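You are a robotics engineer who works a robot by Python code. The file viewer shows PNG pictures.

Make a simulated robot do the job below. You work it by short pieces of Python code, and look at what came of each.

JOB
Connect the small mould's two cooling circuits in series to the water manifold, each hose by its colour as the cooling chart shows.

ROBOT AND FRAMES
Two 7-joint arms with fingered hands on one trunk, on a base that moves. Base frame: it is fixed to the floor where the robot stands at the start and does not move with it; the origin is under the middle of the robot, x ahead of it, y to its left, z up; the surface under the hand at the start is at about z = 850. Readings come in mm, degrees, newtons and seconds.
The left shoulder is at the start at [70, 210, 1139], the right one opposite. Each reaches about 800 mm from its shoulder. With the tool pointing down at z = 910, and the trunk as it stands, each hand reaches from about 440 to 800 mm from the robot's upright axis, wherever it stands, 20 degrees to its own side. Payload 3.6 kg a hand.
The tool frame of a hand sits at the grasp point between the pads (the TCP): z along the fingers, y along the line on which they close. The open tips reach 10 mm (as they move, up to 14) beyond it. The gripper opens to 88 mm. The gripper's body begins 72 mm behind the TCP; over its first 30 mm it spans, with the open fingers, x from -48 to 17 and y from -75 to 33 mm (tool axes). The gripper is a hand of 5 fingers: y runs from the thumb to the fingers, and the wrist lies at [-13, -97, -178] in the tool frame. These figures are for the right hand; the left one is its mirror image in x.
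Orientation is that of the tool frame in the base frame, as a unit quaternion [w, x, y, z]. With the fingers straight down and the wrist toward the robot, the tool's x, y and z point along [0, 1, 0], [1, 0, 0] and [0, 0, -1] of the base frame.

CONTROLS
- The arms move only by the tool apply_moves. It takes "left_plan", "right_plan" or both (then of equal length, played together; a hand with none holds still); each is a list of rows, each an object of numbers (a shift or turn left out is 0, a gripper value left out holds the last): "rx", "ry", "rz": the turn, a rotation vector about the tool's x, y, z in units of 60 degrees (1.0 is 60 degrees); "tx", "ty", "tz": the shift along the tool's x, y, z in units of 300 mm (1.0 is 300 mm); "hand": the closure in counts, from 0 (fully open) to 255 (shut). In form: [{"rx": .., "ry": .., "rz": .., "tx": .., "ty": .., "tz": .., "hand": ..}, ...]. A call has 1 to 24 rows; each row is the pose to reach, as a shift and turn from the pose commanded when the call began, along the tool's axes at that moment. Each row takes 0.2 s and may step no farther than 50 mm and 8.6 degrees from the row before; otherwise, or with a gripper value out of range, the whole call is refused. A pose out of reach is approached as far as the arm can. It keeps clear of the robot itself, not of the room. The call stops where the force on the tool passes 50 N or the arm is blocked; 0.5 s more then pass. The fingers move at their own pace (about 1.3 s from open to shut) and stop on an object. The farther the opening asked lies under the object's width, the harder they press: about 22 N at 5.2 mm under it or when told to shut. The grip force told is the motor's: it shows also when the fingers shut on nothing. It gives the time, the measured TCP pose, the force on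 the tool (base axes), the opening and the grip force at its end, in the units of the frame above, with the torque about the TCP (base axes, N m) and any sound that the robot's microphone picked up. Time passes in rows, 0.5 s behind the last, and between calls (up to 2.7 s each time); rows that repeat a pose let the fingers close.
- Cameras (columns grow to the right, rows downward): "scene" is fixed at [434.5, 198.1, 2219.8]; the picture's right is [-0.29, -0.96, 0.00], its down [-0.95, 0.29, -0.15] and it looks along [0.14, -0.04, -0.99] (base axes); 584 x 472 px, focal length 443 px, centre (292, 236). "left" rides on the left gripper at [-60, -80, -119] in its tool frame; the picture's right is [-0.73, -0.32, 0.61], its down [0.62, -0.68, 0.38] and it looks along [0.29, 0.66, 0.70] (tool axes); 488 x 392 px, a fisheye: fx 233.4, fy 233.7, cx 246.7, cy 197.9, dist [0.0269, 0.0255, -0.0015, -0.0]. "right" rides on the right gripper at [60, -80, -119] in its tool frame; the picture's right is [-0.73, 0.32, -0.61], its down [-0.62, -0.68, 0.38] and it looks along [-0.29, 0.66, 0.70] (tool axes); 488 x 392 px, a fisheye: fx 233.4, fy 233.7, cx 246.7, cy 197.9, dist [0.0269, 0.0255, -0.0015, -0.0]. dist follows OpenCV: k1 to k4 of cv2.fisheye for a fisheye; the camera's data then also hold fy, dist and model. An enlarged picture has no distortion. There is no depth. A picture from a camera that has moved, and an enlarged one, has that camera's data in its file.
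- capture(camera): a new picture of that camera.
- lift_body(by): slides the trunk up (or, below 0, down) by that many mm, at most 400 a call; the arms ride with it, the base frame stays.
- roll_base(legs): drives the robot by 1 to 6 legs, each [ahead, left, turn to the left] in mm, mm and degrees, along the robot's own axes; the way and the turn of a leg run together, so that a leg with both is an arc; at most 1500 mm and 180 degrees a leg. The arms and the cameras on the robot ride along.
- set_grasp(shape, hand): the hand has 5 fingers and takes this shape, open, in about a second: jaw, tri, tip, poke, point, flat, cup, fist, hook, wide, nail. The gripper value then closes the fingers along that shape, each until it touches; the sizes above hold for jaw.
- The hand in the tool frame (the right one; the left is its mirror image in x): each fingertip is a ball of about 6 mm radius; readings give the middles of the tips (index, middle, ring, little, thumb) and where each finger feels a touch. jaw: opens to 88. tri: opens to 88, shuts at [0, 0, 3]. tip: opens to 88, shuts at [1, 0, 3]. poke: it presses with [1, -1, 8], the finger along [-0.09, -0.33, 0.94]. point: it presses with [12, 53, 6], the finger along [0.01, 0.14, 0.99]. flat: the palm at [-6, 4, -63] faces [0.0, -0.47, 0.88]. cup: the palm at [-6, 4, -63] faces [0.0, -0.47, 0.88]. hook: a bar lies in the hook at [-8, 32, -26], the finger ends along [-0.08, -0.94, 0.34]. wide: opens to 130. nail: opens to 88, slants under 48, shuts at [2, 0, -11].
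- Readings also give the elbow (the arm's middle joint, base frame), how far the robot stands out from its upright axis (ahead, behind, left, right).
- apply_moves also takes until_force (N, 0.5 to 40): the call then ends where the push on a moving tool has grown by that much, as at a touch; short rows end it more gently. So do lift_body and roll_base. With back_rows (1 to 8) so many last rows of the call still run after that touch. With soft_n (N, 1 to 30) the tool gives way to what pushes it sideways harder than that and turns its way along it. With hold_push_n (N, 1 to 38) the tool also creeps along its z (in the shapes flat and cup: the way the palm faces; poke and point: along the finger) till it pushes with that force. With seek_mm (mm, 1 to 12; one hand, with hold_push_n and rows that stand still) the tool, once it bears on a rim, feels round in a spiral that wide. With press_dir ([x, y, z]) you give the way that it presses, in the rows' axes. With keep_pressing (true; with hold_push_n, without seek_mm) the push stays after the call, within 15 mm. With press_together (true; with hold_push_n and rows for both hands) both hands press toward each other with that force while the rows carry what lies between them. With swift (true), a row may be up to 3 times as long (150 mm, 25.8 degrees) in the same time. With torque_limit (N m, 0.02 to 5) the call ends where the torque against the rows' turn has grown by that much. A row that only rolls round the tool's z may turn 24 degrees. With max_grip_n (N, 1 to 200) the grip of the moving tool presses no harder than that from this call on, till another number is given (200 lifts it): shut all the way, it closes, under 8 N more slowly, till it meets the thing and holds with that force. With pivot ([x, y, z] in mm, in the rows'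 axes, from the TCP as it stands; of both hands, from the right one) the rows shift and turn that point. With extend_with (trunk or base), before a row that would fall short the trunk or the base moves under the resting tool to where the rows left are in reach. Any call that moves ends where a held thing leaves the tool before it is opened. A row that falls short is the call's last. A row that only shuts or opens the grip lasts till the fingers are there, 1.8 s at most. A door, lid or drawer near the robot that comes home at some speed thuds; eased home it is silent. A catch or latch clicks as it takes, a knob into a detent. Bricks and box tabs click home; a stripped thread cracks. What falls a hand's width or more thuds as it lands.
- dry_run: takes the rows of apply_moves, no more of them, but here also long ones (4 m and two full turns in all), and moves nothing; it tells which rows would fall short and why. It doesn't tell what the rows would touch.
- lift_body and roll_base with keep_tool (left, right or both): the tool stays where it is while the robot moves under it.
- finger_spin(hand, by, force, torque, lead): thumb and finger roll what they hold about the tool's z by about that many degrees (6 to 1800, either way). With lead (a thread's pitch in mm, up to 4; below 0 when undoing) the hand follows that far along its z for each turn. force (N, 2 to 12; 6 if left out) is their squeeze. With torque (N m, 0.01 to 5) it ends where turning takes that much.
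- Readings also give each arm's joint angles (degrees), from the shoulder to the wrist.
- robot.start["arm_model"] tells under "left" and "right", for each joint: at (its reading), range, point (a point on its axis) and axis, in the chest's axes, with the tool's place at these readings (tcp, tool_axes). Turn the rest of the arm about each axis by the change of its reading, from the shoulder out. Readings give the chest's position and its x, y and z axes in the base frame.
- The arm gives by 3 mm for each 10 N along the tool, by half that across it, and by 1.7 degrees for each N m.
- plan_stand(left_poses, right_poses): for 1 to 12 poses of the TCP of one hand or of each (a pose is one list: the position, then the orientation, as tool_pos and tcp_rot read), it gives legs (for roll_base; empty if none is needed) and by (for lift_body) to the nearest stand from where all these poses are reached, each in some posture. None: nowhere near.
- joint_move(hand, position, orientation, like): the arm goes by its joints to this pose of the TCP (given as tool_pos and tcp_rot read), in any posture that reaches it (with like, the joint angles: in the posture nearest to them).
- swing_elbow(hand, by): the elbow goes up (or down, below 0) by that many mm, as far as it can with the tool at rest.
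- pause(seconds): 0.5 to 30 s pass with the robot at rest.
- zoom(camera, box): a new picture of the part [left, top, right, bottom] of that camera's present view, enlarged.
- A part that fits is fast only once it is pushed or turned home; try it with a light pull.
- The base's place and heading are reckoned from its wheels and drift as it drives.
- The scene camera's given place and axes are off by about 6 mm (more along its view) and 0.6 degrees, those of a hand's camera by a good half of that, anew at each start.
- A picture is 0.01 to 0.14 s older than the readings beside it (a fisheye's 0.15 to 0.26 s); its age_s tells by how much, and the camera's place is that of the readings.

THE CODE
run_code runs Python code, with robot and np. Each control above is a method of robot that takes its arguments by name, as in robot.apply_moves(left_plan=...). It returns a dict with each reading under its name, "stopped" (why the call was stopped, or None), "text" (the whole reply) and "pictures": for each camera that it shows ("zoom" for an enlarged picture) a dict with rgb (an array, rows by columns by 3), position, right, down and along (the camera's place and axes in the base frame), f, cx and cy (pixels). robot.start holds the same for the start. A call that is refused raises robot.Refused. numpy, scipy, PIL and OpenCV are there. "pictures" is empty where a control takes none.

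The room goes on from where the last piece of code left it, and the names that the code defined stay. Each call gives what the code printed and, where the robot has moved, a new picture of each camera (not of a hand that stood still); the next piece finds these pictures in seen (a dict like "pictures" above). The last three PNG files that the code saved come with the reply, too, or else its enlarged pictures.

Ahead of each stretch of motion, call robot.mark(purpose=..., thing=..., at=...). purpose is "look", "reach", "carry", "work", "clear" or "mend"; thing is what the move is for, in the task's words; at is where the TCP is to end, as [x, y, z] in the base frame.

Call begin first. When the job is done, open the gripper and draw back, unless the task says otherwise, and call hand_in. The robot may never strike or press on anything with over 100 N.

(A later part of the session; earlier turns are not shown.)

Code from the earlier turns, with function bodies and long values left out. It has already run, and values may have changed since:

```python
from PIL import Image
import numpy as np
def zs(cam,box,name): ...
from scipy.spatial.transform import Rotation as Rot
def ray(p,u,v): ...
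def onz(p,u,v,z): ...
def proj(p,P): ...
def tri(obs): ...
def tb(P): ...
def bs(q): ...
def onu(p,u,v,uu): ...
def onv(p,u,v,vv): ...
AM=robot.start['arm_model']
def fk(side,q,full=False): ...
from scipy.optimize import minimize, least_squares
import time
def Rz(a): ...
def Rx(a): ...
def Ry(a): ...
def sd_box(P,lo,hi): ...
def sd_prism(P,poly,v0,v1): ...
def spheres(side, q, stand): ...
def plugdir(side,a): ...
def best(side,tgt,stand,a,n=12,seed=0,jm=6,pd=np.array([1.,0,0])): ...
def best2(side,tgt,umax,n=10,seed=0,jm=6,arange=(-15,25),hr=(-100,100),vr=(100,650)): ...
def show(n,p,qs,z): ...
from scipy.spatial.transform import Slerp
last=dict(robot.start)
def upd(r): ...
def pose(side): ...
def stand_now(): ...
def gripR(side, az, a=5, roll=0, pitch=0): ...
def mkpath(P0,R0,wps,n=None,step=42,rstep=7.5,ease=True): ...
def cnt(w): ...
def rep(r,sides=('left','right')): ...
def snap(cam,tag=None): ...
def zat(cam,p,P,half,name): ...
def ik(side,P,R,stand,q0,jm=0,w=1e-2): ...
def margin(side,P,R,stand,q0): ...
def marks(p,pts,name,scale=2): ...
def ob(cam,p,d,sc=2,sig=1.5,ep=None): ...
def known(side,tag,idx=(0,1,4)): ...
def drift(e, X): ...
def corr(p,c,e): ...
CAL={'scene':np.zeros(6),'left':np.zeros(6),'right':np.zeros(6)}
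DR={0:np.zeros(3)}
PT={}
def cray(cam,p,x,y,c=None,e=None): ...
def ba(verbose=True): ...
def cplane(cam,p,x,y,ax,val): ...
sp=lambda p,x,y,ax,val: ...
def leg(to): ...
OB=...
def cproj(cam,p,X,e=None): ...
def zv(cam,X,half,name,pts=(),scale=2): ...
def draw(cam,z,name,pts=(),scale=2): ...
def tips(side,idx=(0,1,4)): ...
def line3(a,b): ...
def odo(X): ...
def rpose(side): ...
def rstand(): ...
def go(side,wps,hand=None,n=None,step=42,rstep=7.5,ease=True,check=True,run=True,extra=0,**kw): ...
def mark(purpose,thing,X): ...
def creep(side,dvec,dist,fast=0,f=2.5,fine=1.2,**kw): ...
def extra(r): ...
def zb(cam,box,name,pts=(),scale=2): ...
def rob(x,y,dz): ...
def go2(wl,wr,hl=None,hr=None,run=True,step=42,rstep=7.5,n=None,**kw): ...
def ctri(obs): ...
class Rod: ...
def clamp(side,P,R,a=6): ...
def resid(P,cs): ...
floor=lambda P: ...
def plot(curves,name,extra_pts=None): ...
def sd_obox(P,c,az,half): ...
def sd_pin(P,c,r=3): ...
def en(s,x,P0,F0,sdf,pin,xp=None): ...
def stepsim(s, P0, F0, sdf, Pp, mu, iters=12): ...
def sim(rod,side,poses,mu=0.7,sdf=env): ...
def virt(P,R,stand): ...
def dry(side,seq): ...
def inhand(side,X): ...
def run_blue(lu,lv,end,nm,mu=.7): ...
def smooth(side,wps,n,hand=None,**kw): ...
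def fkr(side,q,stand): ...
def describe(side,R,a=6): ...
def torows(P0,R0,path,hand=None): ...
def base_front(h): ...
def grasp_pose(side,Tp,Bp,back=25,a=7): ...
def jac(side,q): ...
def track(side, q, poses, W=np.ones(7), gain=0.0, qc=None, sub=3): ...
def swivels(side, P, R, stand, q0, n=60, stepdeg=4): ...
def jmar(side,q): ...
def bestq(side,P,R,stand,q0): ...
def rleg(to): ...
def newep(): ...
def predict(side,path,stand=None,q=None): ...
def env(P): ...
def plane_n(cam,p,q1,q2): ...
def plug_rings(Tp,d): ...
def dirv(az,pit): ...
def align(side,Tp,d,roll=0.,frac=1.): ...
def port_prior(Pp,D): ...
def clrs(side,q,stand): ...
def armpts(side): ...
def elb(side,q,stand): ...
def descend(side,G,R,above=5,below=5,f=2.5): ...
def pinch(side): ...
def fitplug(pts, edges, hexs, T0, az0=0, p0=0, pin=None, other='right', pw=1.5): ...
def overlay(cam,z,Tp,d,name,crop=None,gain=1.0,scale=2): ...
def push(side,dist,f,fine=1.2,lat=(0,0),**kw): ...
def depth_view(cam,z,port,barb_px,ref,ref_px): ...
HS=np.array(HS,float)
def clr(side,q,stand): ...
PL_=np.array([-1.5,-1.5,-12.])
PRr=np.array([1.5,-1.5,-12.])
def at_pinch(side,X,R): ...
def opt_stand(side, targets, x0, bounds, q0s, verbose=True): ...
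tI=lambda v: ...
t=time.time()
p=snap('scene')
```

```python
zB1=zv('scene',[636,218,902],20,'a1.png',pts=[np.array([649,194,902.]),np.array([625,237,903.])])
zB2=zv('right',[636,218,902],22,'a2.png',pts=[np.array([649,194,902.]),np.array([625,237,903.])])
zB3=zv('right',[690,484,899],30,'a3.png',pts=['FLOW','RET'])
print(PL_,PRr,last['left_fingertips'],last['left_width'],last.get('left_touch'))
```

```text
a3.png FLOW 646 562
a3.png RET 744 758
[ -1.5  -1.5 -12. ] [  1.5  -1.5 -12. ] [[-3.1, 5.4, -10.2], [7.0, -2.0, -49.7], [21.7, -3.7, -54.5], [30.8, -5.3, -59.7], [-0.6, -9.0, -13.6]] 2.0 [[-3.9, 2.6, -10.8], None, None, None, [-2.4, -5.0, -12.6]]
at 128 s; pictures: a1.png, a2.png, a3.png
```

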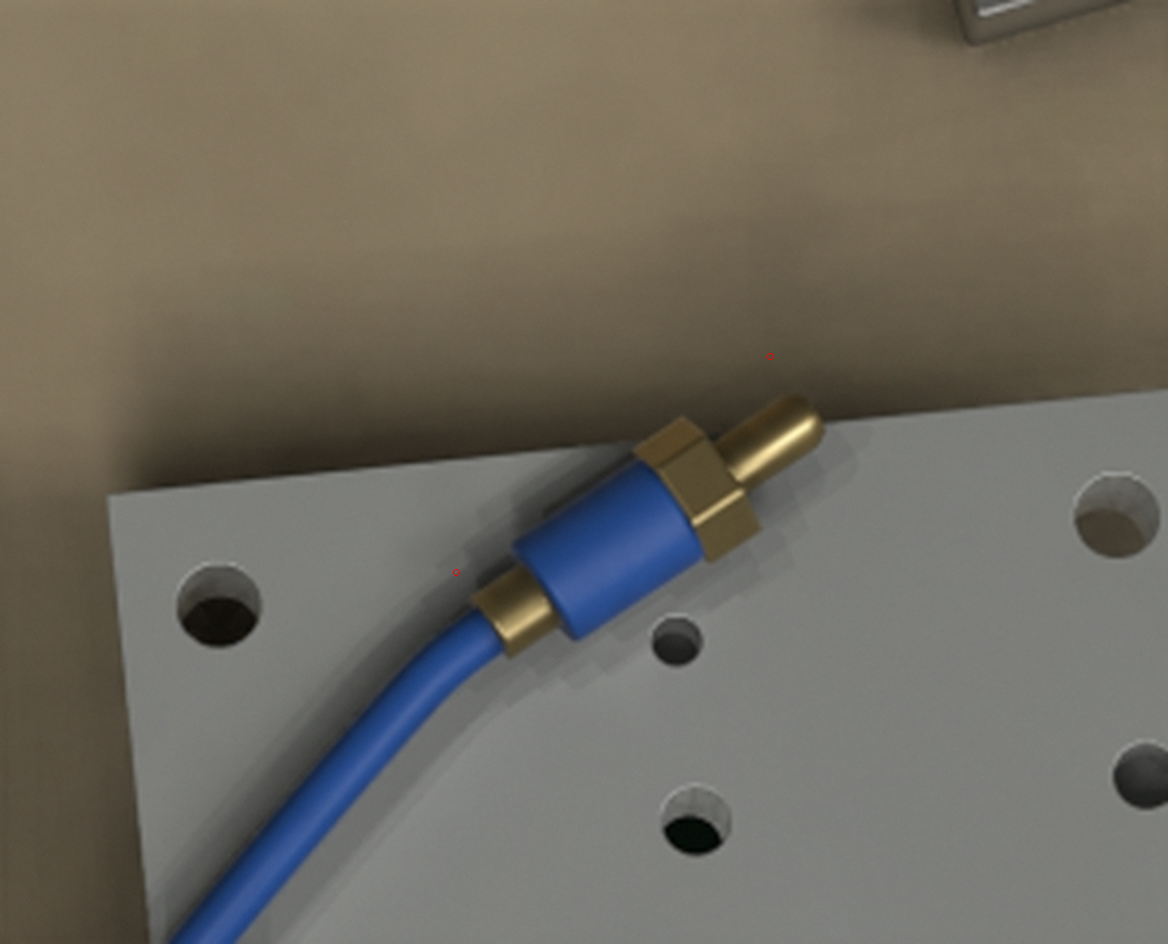

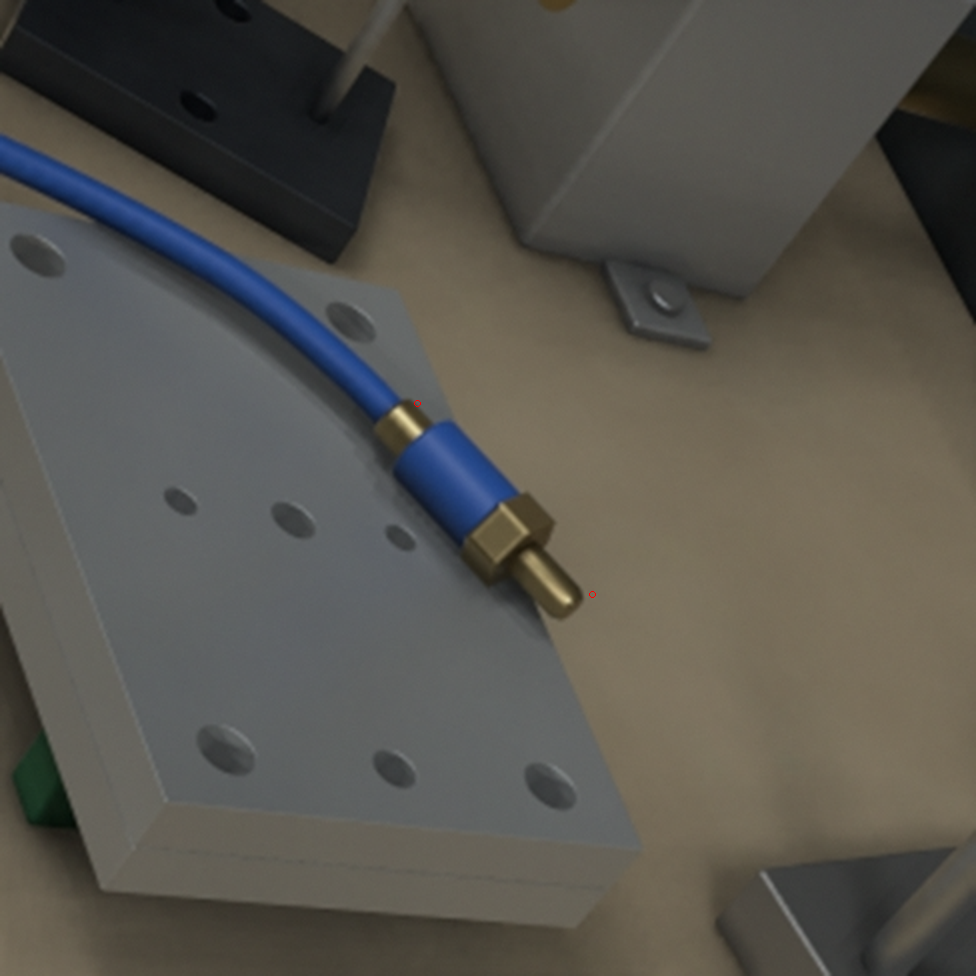

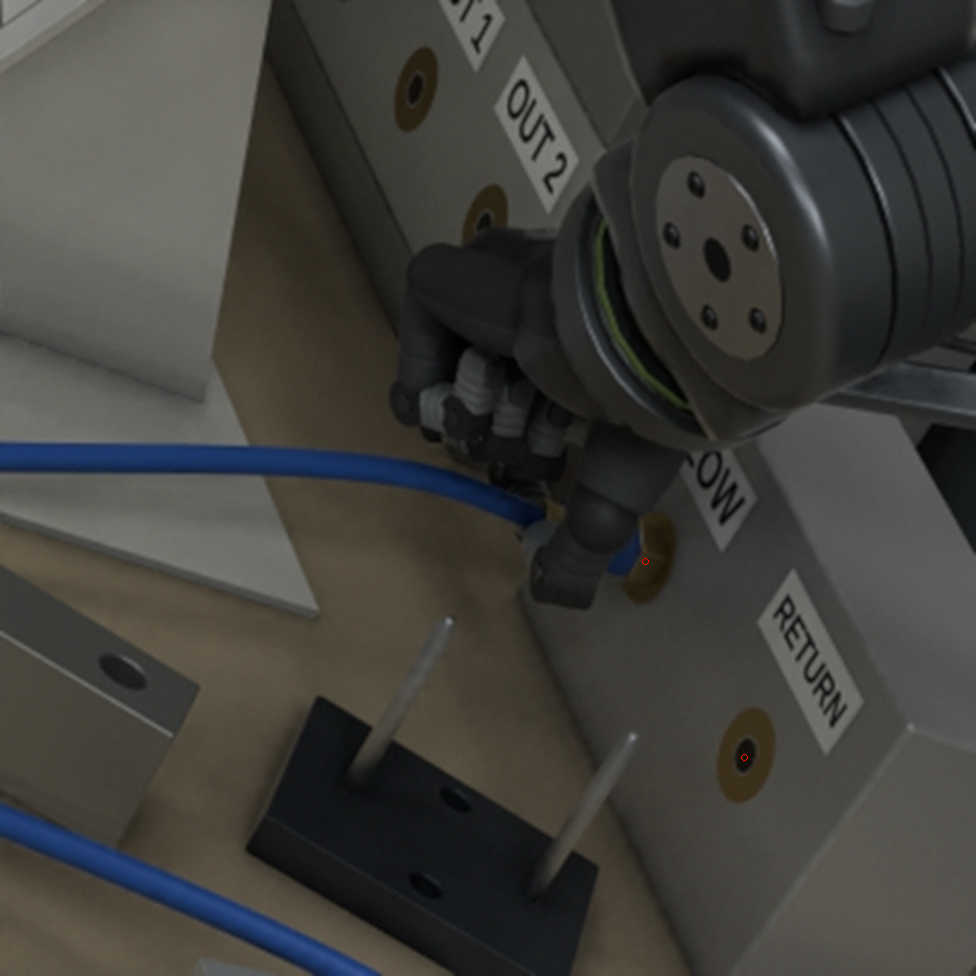

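```python
BT,e1=ctri([('scene',zB1,816,409),('right',zB2,571,606)])
BB,e2=ctri([('scene',zB1,488,628),('right',zB2,389,414)])
print(BT,e1,BB,e2,np.linalg.norm(BT-BB));d=(BT-BB)/np.linalg.norm(BT-BB);azB=np.degrees(np.arctan2(d[1],d[0]));print(azB,np.degrees(np.arcsin(d[2])))
# plate holes for top height
for a,b in [((677,640),(400,537)),((696,820),(293,519)),((219,604),(350,321))]:
    print(ctri([('scene',zB1,*a),('right',zB2,*b)]))
print({k:PT[k].round(1) for k in ['FLOW','RET','OUT2','OUT1','IN2','IN1']})
print(robot.start['arm_model']['left'].keys() if hasattr(robot.start['arm_model']['left'],'keys') else '', AM['left']['range'])
```

```text
[641.6 189.3 902.7] [0.1 0.1] [617.9 233.9 901.9] [0. 0.] 50.509783934764656
-62.00977174556536 0.947711215855569
(array([615.4, 209.5, 894.2]), array([0.3, 0.3]))
(array([592. , 209.6, 894.2]), array([0.3, 0.3]))
(array([626. , 267.6, 894.2]), array([0.1, 0.1]))
{'FLOW': array([732. , 484.4, 899.2]), 'RET': array([732.2, 404.7, 899.4]), 'OUT2': array([732.7, 634.7, 899.4]), 'OUT1': array([732.6, 704.6, 899.3]), 'IN2': array([732.8, 774.4, 899.3]), 'IN1': array([733. , 844.9, 899.4])}
dict_keys(['at', 'range', 'point', 'axis', 'slides', 'tcp', 'tool_axes']) [[-66.0, 170.0], [-23.0, 147.0], [-147.0, 147.0], [2.0, 144.0], [-164.0, 164.0], [-81.0, 81.0], [-172.0, 172.0]]
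at 128 s; pictures: none, as the robot has not moved
```

```python
import time
dB=(BT-BB)/np.linalg.norm(BT-BB);GB=BT-dB*47;print(GB)
tB=(GB.tolist(),-62,(0,10),(-8,6))
t=time.time()
# from the present stand
st=rstand();RB=gripR('left',-62,5,-2);PB=at_pinch('left',GB,RB)
P0,R0=rpose('left')
path=mkpath(P0,R0,[(P0+[-10,0,70],R0),(PB+[0,0,70],RB),(PB,RB)])
qs,cl=predict('left',path);print(np.round(qs[-1]),[round(jmar('left',q)) for q in qs],cl)
qB=qs[-1]
for x0,q0 in [((240,457,-38,1337),[-12,103,-73,96,110,-13,108]),((203,560,-36,1400),[67,83,-133,93,78,-33,141])]:
  for qb in (qB,q0):
    s,st,ps=opt_stand('left',[tI(844.9),tB],x0,[(100,240),(200,565),(-70,10),(1139,1420)],[q0,qb]);print(time.time()-t)
```

```text
[619.6 230.8 901.9]
[  87.   39. -133.  100.   38.  -69.  141.] [6, 0, 0, 1, 0, 1, 1, 1, 1, 3, 5, 8, 11, 12] [14, 24, 32, 41, 49, 61, 67, 72, 89, 112, 119, 114, 109, 109]
score 22.9 stand [ 206.  565.  -48. 1420.] eq 0.0
   [681, 844.9, 899.5] [ -5.  88. -79.  87. 105. -11. 119.] a,roll [-5. 35.] jm 53 clr 18
   [619.5661787969615, 230.7526378777082, 901.942497593128] [  66.   -2. -132.   51.   66.  -66.  157.] a,roll [9. 6.] jm 15 clr 106
8.966486692428589
score 18.3 stand [ 240.  332.  -37. 1420.] eq 0.4
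   [681, 844.9, 899.5] [ -2.  80. -89.  54. 152. -22.  59.] a,roll [-6. 25.] jm 12 clr 14
   [619.5661787969615, 230.7526378777082, 901.942497593128] [-17. -11. -16.  96. -56. -69.  93.] a,roll [10. -4.] jm 12 clr 109
15.360280275344849
score 23.2 stand [ 199.  565.  -50. 1420.] eq 0.0
   [681, 844.9, 899.5] [  37.   87. -126.   84.  141.   -7.   87.] a,roll [-5. 36.] jm 21 clr 18
   [619.5661787969615, 230.7526378777082, 901.942497593128] [  67.    1. -132.   52.   66.  -66.  157.] a,roll [8. 6.] jm 15 clr 106
23.28258728981018
score 23.1 stand [ 199.  565.  -50. 1420.] eq 0.0
   [681, 844.9, 899.5] [ -4.  88. -83.  84. 133.  -8.  94.] a,roll [-5. 36.] jm 31 clr 18
   [619.5661787969615, 230.7526378777082, 901.942497593128] [  67.    1. -132.   53.   66.  -66.  157.] a,roll [8. 6.] jm 15 clr 106
31.576584100723267
at 128 s; pictures: none, as the robot has not moved
```

```python
P0,R0=rpose('left');print(describe('left',R0,0))
for a in(-3,0,3,6):
    RB=gripR('left',-62,a,-1);PB=at_pinch('left',GB,RB)
    Rm=Slerp([0,1],Rot.from_matrix([R0,RB]))
    path=mkpath(P0,R0,[(P0+[-10,-2,30],Rm(0.03).as_matrix()),(P0+[-35,-70,68],Rm(0.45).as_matrix()),(PB+[0,0,45],RB),(PB,RB),(PB+[0,0,60],RB)])
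    qs,cl=predict('left',path);print(a,[round(jmar('left',q)) for q in qs],np.round(qs[-3]),np.round(qs[2]),min(cl))
print([l for l in robot.pause.__doc__.split('\n')] if robot.pause.__doc__ else '')
print({k:v for k,v in last.items() if 'stand' in k or 'robot' in k or 'trunk' in k or 'chest' in k})
```

```text
az -0 pitch 12 j7 [0.17, 0.65, -0.75]
-3 [6, 3, 2, 1, 1, 1, 1, 1, 1, 1, 3, 7, 8, 5, 3] [  87.   37. -129.   97.   46.  -73.  131.] [  86.   62. -123.   87.   53.  -79.  147.] 14
0 [6, 3, 2, 2, 1, 1, 1, 1, 1, 1, 4, 7, 8, 6, 4] [  85.   39. -128.   98.   43.  -73.  133.] [  86.   62. -123.   87.   52.  -79.  147.] 14
3 [6, 4, 3, 2, 2, 2, 2, 1, 1, 1, 4, 7, 8, 6, 4] [  83.   41. -125.  100.   39.  -73.  134.] [  86.   62. -123.   88.   52.  -78.  148.] 14
6 [6, 4, 3, 3, 3, 3, 3, 2, 2, 3, 6, 9, 10, 7, 6] [  83.   43. -125.  101.   36.  -71.  137.] [  86.   63. -123.   88.   52.  -78.  148.] 14

{'trunk travel left (down, up)': [-834.0, 106.0], 'robot x, y, heading': [74.7, 174.1, -34.4], 'stands out': [582.0, 267.0, 570.0, 576.0], 'chest position': [79.1, 170.8, 1297.2], 'chest axes': [[0.8265, -0.5629, -0.0035], [0.5629, 0.8265, -0.0008], [0.0034, -0.0014, 1.0]]}
at 128 s; pictures: none, as the robot has not moved
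```

```python
RB=gripR('left',-62,3,-1);PB=at_pinch('left',GB,RB)
P0,R0=rpose('left');Rm=Slerp([0,1],Rot.from_matrix([R0,RB]))
path=[(P0,R0)]+mkpath(P0,R0,[(P0+[-8,-1,28],Rm(0.03).as_matrix()),(P0+[-35,-70,66],Rm(0.45).as_matrix()),(PB+[0,0,32],RB)],step=34,rstep=6.5)
rows=torows(P0,R0,path,cnt(26));t=robot.dry_run(left_plan=rows)['text'];print(len(rows),t.split('\n')[0])
if 'every row is in reach' in t:
    mark('clear','blue hose plug in FLOW',P0+[-8,-1,28])
    r=upd(robot.apply_moves(left_plan=rows[:1]));rep(r,('left',));print(extra(r))
    P0,R0=rpose('left')
    mark('reach','free plug of the blue hose',PB)
    r=go('left',[(P0+[-8,-1,28],Rm(0.03).as_matrix()),(P0+[-35,-70,66],Rm(0.45).as_matrix()),(PB+[0,0,32],RB)],step=34,rstep=6.5)
    z1=zv('right',[640,225,915],26,'a1.png',pts=tips('left',(0,4))+[BT,BB,GB])
    z2=zv('left',GB,45,'a2.png',pts=tips('left',(0,4))+[BT,BB,GB])
    z3=zv('right',[700,484,899],22,'a3.png',pts=['FLOW','RET'])
    print(last['left_fingertips'])
```

```text
14 every row is in reach
t 129.8 stopped None stand [  41.4  182.9  -23.1 1297.8]
left P [702.2 478.8 886.3] F [ 0.5  0.2 -0.6] w 26.1 g 0.1 q [77.6, 53.9, -120.7, 69.6, 58.2, -73.0, 151.7]
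['left_mean force: [0.6, -0.32, -0.61]', 'right_mean force: [0.02, 0.0, -0.11]', "left joints allow a turn about the tool's z of: [120.0, -50.0]"]
t 133.0 stopped None stand [  41.2  182.5  -23.1 1299.6]
left P [618.2 226.6 921.7] F [ 0.6 -0.3  0.3] w 26.0 g 0.0 q [86.1, 43.9, -123.6, 103.7, 40.3, -75.3, 132.1]
 room [617.6 232.3 921.7] []
a3.png FLOW 617 537
a3.png RET 729 760
[[-1.0, 18.9, -10.0], [6.7, -3.1, -38.8], [21.1, -6.3, -47.5], [30.6, -7.4, -52.1], [-2.1, -19.9, -10.5]]
at 133 s; pictures: scene, left, a1.png, a2.png, a3.png
```

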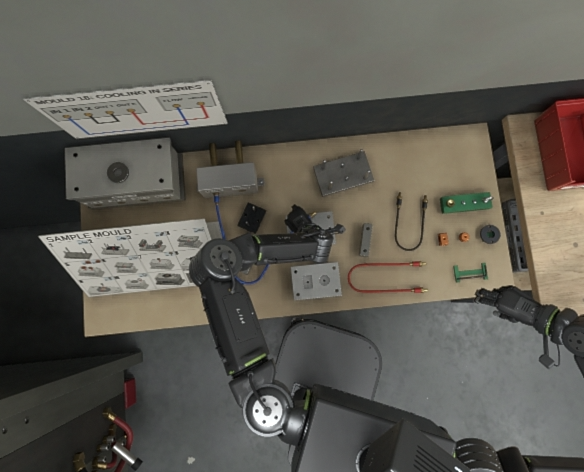

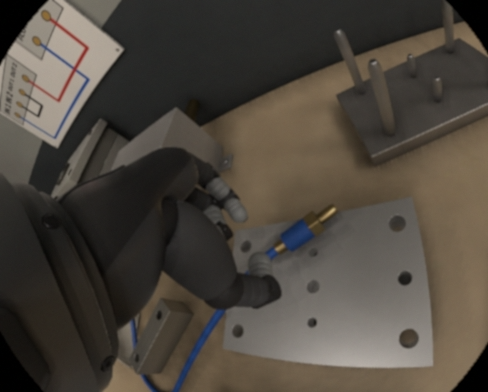

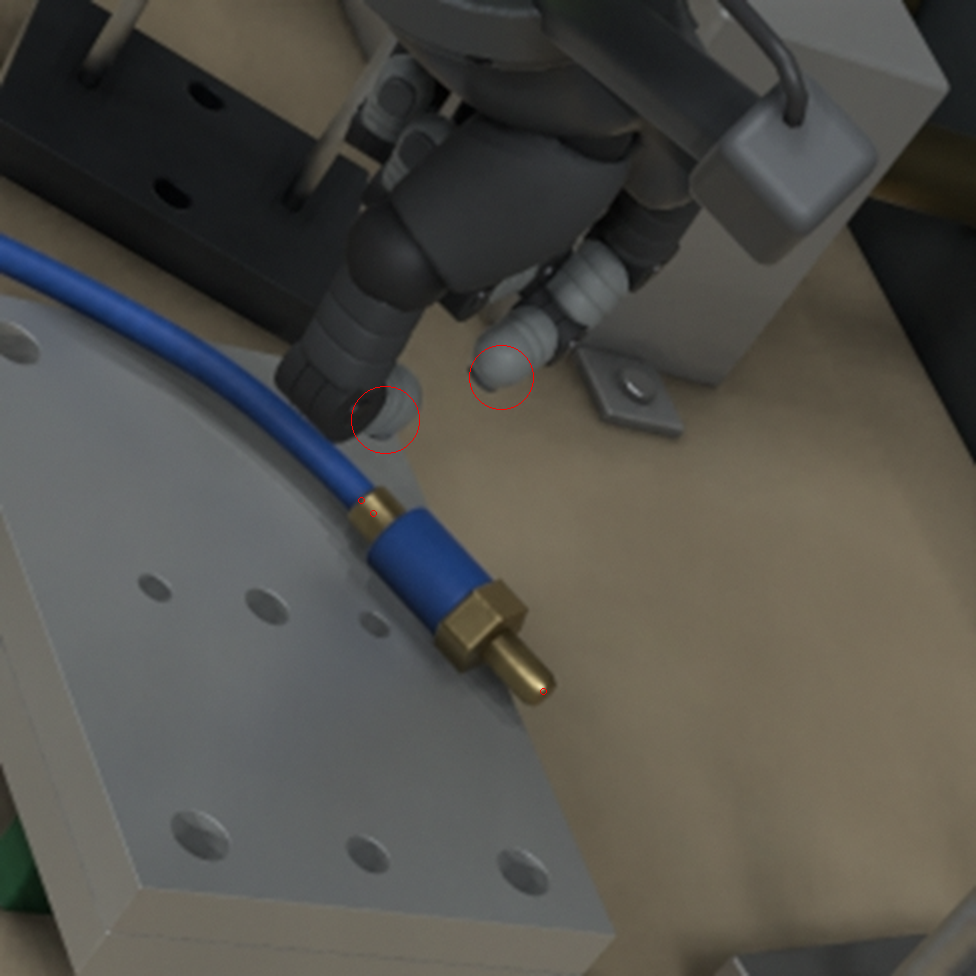

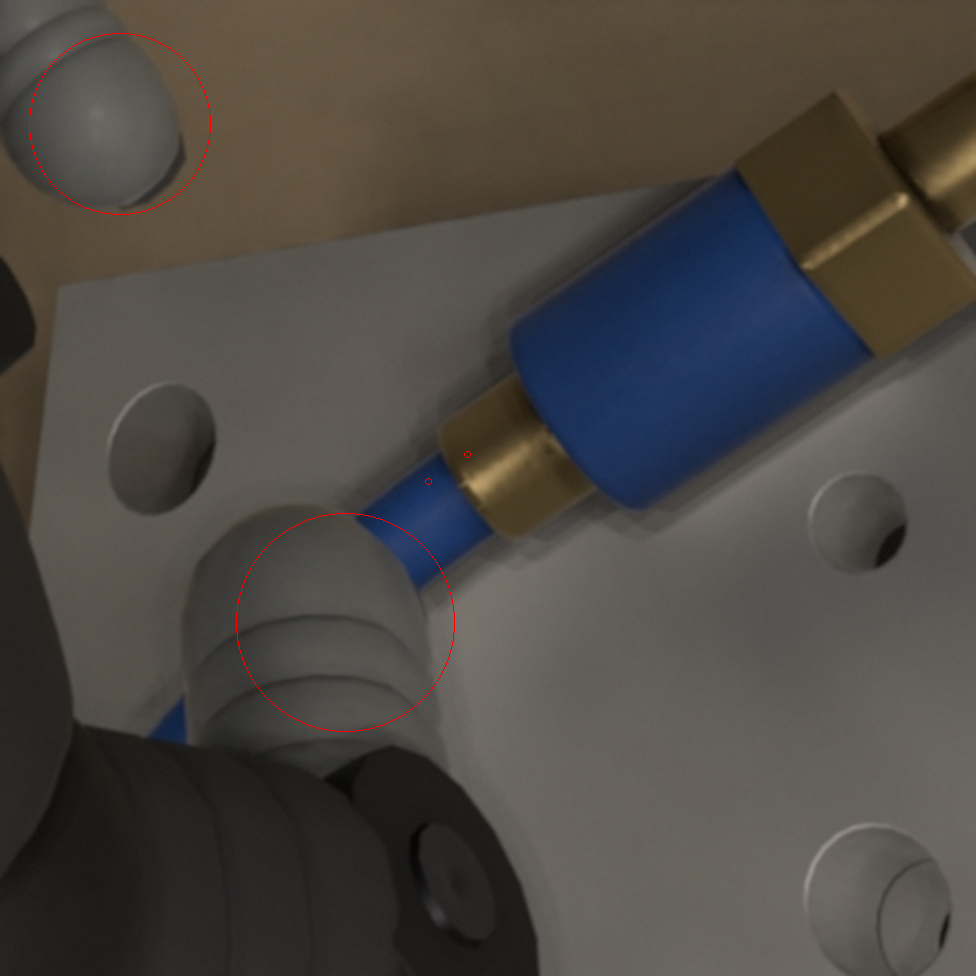

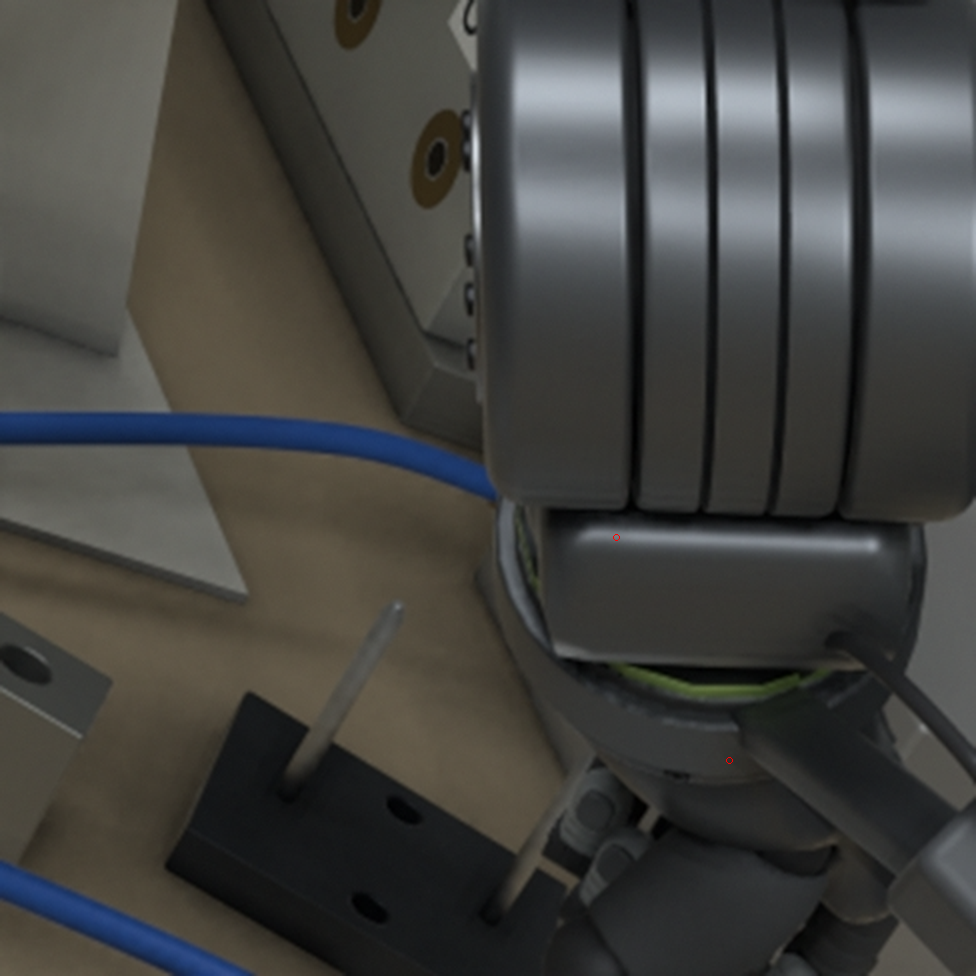

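```python
z2b=zv('left',BT*.5+BB*.5,60,'a2.png',pts=tips('left',(0,4))+[BT,BB,GB])
for nm,px,zz,ref in[('hole',(162,447),894.2,(626,267.6)),('small',(857,522),894.2,(615.4,209.5)),('barb end',(478,497),902,BB[:2]),('shoulder',(577,424),902,(BT-dB*42)[:2]),('hex back',(806,265),902,(BT-dB*22)[:2])]:
    X=cplane('left',z2,px[0]/2,px[1]/2,2,zz);print(nm,X,X[:2]-np.array(ref))
print(CAL,DR)
P,R=rpose('left');print(P,R@np.array(last['left_fingertips'][0])+P,R@np.array(last['left_fingertips'][4])+P)
```

```text
hole [625.7 263.3 894.2] [-0.3 -4.3]
small [614.7 206.  894.2] [-0.7 -3.5]
barb end [616.4 229.8 902. ] [-1.5 -4. ]
shoulder [620.8 222.3 902. ] [-1.1 -4. ]
hex back [629.8 205.6 902. ] [-1.5 -3.1]
{'scene': array([-1.8,  0.6,  4. , -0.3, -0.3,  0. ]), 'left': array([-2.6,  0.8,  5.1,  0.1, -0. , -0.1]), 'right': array([ 0.4, -3.2, -2. ,  0.4, -0.2,  0.2])} {0: array([0., 0., 0.]), 1: array([-1.3,  0.8, -0.2]), 2: array([-2.2,  4.6,  0.5])}
[617.6 232.3 921.7] [634.3 240.6 932.1] [600.6 221.4 931.9]
at 133 s; pictures: a2.png
```

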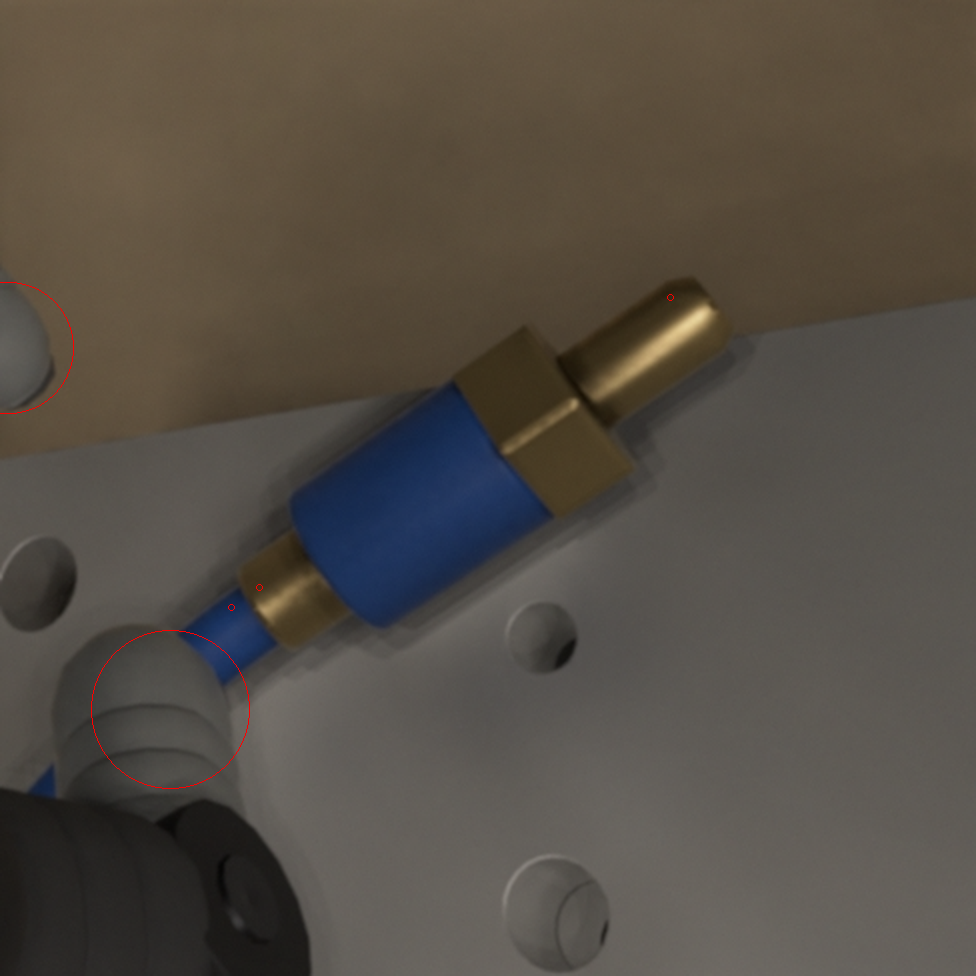

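```python
Xt=cplane('left',z2b,712/2,305/2,2,902.5);Xb=cplane('left',z2b,267/2,618/2,2,902);print(Xt,Xb,np.linalg.norm(Xt-Xb))
GB2=GB+[-0.8,-2.6,0];PB=at_pinch('left',GB2,RB);print(PB)
r=go('left',[(np.r_[PB[:2],908],RB),(np.r_[PB[:2],892],RB)],step=6,until_force=3,ease=False)
z1=zv('right',[625,225,905],14,'a1.png',pts=tips('left',(0,4))+[BT,BB,GB])
z2=zv('left',GB,45,'a2.png',pts=tips('left',(0,4))+[BT,BB,GB])
```

```text
[640.2 185.9 902.5] [616.5 229.8 902. ] 49.898452378182974
[619.9 229.7 889.9]
t 134.7 stopped None stand [  41.4  182.5  -23.1 1299.6]
left P [620.  224.5 891.9] F [-0.9  0.2  0.5] w 26.0 g 0.1 q [81.8, 41.7, -123.3, 99.1, 38.1, -72.9, 133.4]
 room [619.4 230.2 891.9] []
at 135 s; pictures: scene, left, a1.png, a2.png
```

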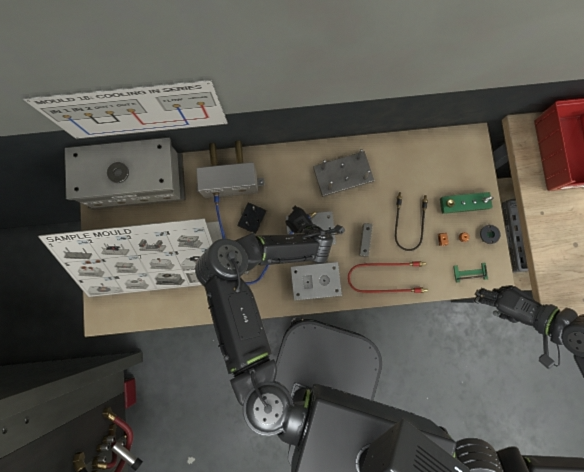

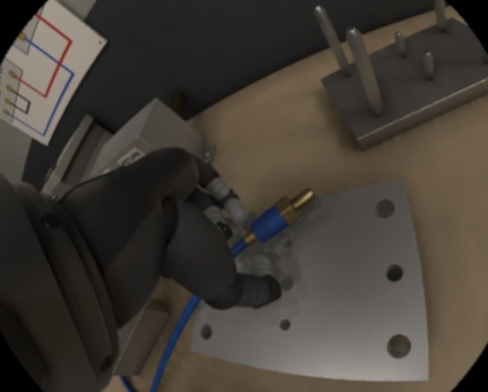

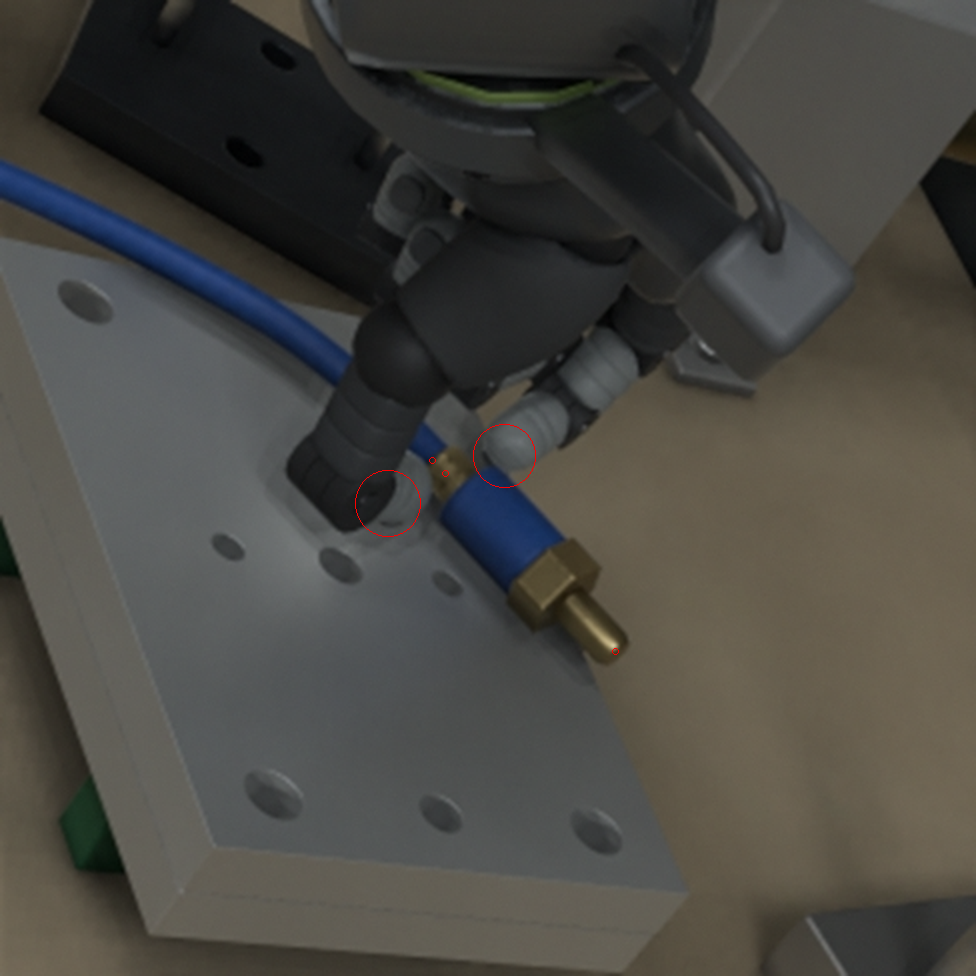

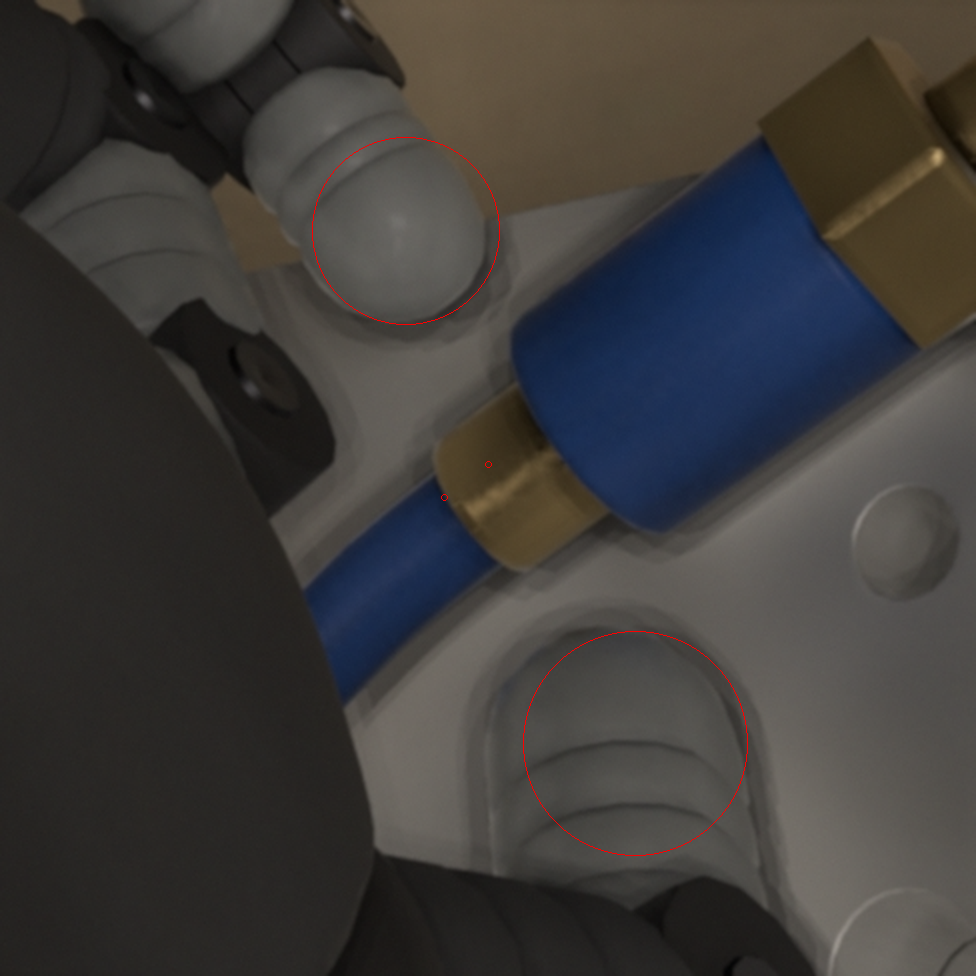

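```python
r=creep('left',[0,0,-1],5.1,f=2,fine=1.0)
r=upd(robot.apply_moves(left_plan=[{'hand':255}],max_grip_n=7,hold_push_n=1.5));rep(r,('left',));print(rpose('left')[0],last['left_fingertips'],last['left_touch'],extra(r))
z1=zv('right',[625,225,905],14,'a1.png',pts=tips('left',(0,4))+[BT,BB,GB])
z2=zv('left',GB,45,'a2.png',pts=tips('left',(0,4))+[BT,BB,GB])
```

```text
t 136.3 stopped stopped in row 5 (left hand): the force on the tool changed by as much as was asked; the commanded pose now lies on the row's line, as far along as the tool got stand [  41.6  182.5  -23.1 1299.6]
left P [621.5 225.  889.8] F [0.7 0.7 0.6] w 26.4 g 0.0 q [81.4, 41.6, -123.2, 98.7, 37.8, -72.8, 133.4]
 room [620.8 230.7 889.8] ["left joints allow a turn about the tool's z of: [200.0, -90.0]", "stopped in row 5 (left hand): the force on the tool changed by as much as was asked; the commanded pose now lies on the row's line, as far along as the tool got"]
t 138.7 stopped None stand [  40.8  182.4  -23.1 1299.7]
left P [620.2 225.1 888.5] F [ 0.3 -0.3  2.7] w 4.4 g 7.1 q [81.1, 41.4, -123.1, 98.3, 37.7, -72.7, 133.4]
[619.6 230.7 888.5] [[-2.3, 3.8, -10.6], [6.9, -2.5, -47.0], [21.8, -6.2, -51.6], [31.0, -6.5, -58.8], [-2.8, -11.2, -11.6]] [[-3.5, 3.5, -10.4], None, None, None, [-2.4, -8.1, -12.2]] ['left_touch: [[-3.5, 3.5, -10.4], -, -, -, [-2.4, -8.1, -12.2]]', "left joints allow a turn about the tool's z of: [190.0, -90.0]"]
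at 139 s; pictures: scene, left, a1.png, a2.png
```

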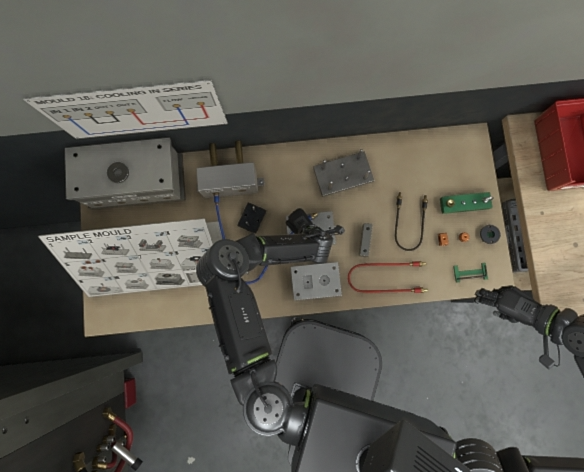

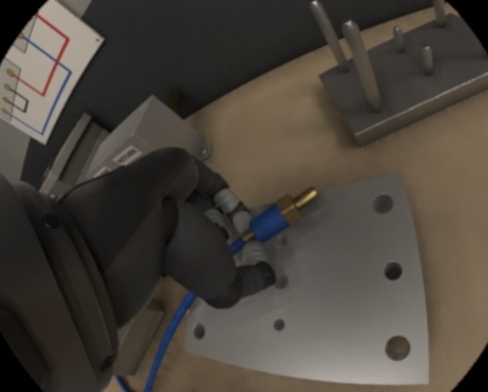

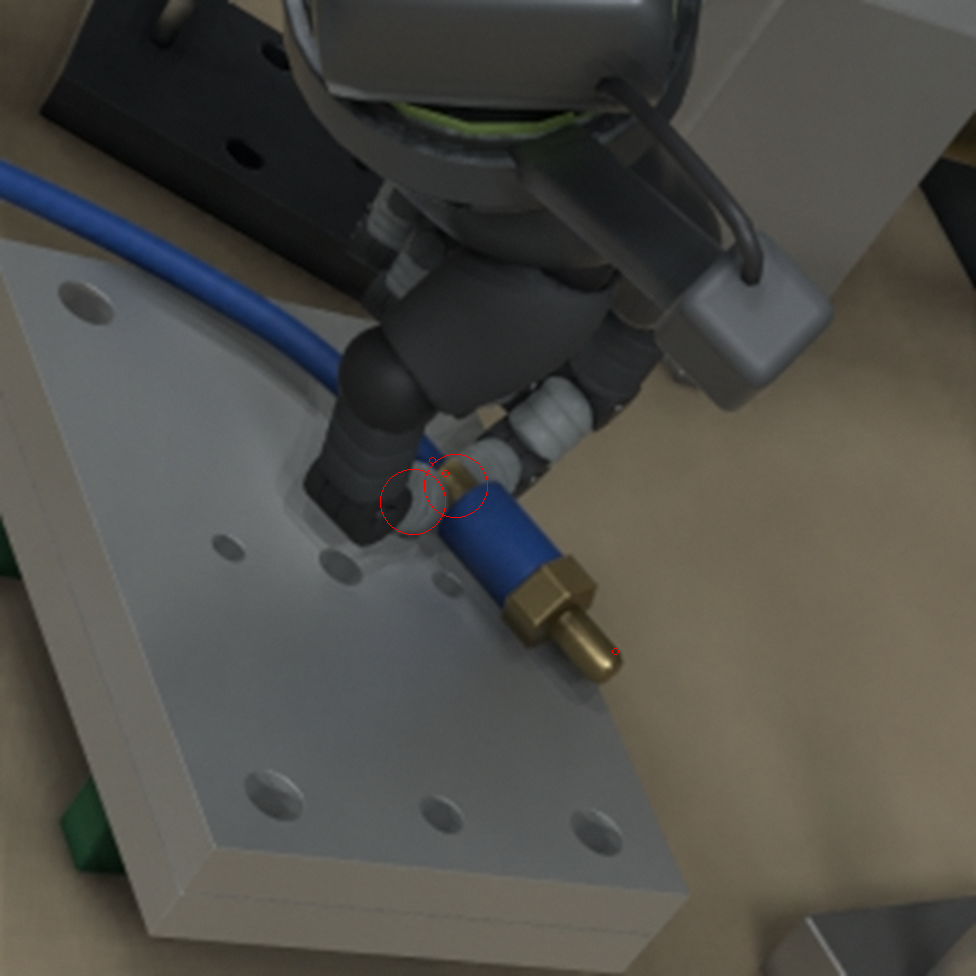

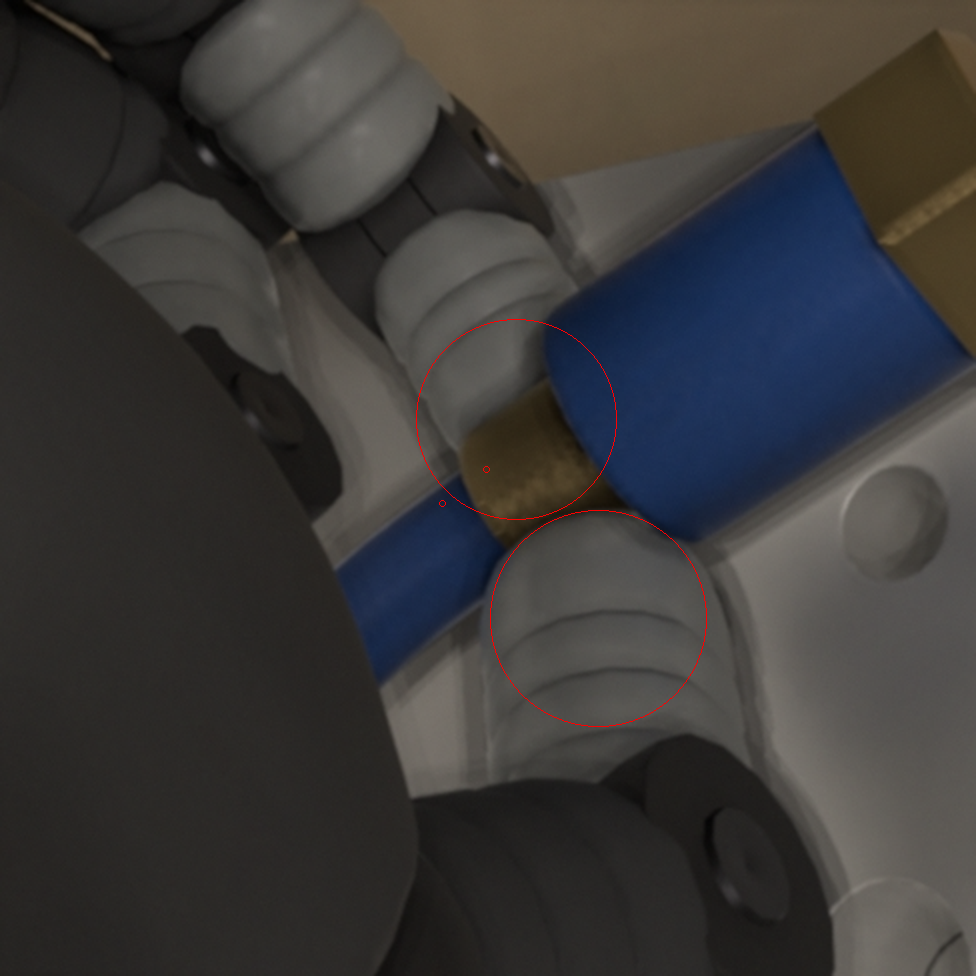

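```python
P0,R0=rpose('left')
mark('carry','free plug of the blue hose',[700,845,886])
rows=torows(P0,R0,[(P0+[0,0,z],R0) for z in(1.5,5,12,20,30,42,55,66,72)],255)
print(robot.dry_run(left_plan=rows)['text'].split('\n')[0])
r=upd(robot.apply_moves(left_plan=rows,max_grip_n=14));rep(r,('left',));print(rpose('left')[0],last['left_fingertips'],last['left_touch'],extra(r))
P,R=rpose('left');C=pinch('left')+dB*22
z1=zv('right',C,14,'a1.png',pts=tips('left',(0,4)))
z2=zv('left',C,55,'a2.png',pts=tips('left',(0,4)))
z3=zv('scene',C,20,'a3.png',pts=tips('left',(0,4)))
```

```text
every row is in reach
t 140.9 stopped None stand [  41.3  182.7  -23.1 1301. ]
left P [620.6 224.9 960. ] F [0.2 0.2 0. ] w 3.0 g 6.7 q [88.7, 46.4, -120.0, 107.0, 42.9, -78.8, 128.4]
[619.9 230.6 960. ] [[-2.4, 5.1, -9.8], [6.2, -2.4, -49.5], [21.6, -3.7, -54.4], [31.3, -4.2, -58.4], [-2.0, -12.3, -11.3]] [[-3.7, 2.1, -11.0], None, None, None, [-1.9, -6.5, -12.9]] ['left_touch: [[-3.7, 2.1, -11.0], -, -, -, [-1.9, -6.5, -12.9]]', "left joints allow a turn about the tool's z of: [80.0, -80.0]"]
at 141 s; pictures: scene, left, a1.png, a2.png, a3.png
```

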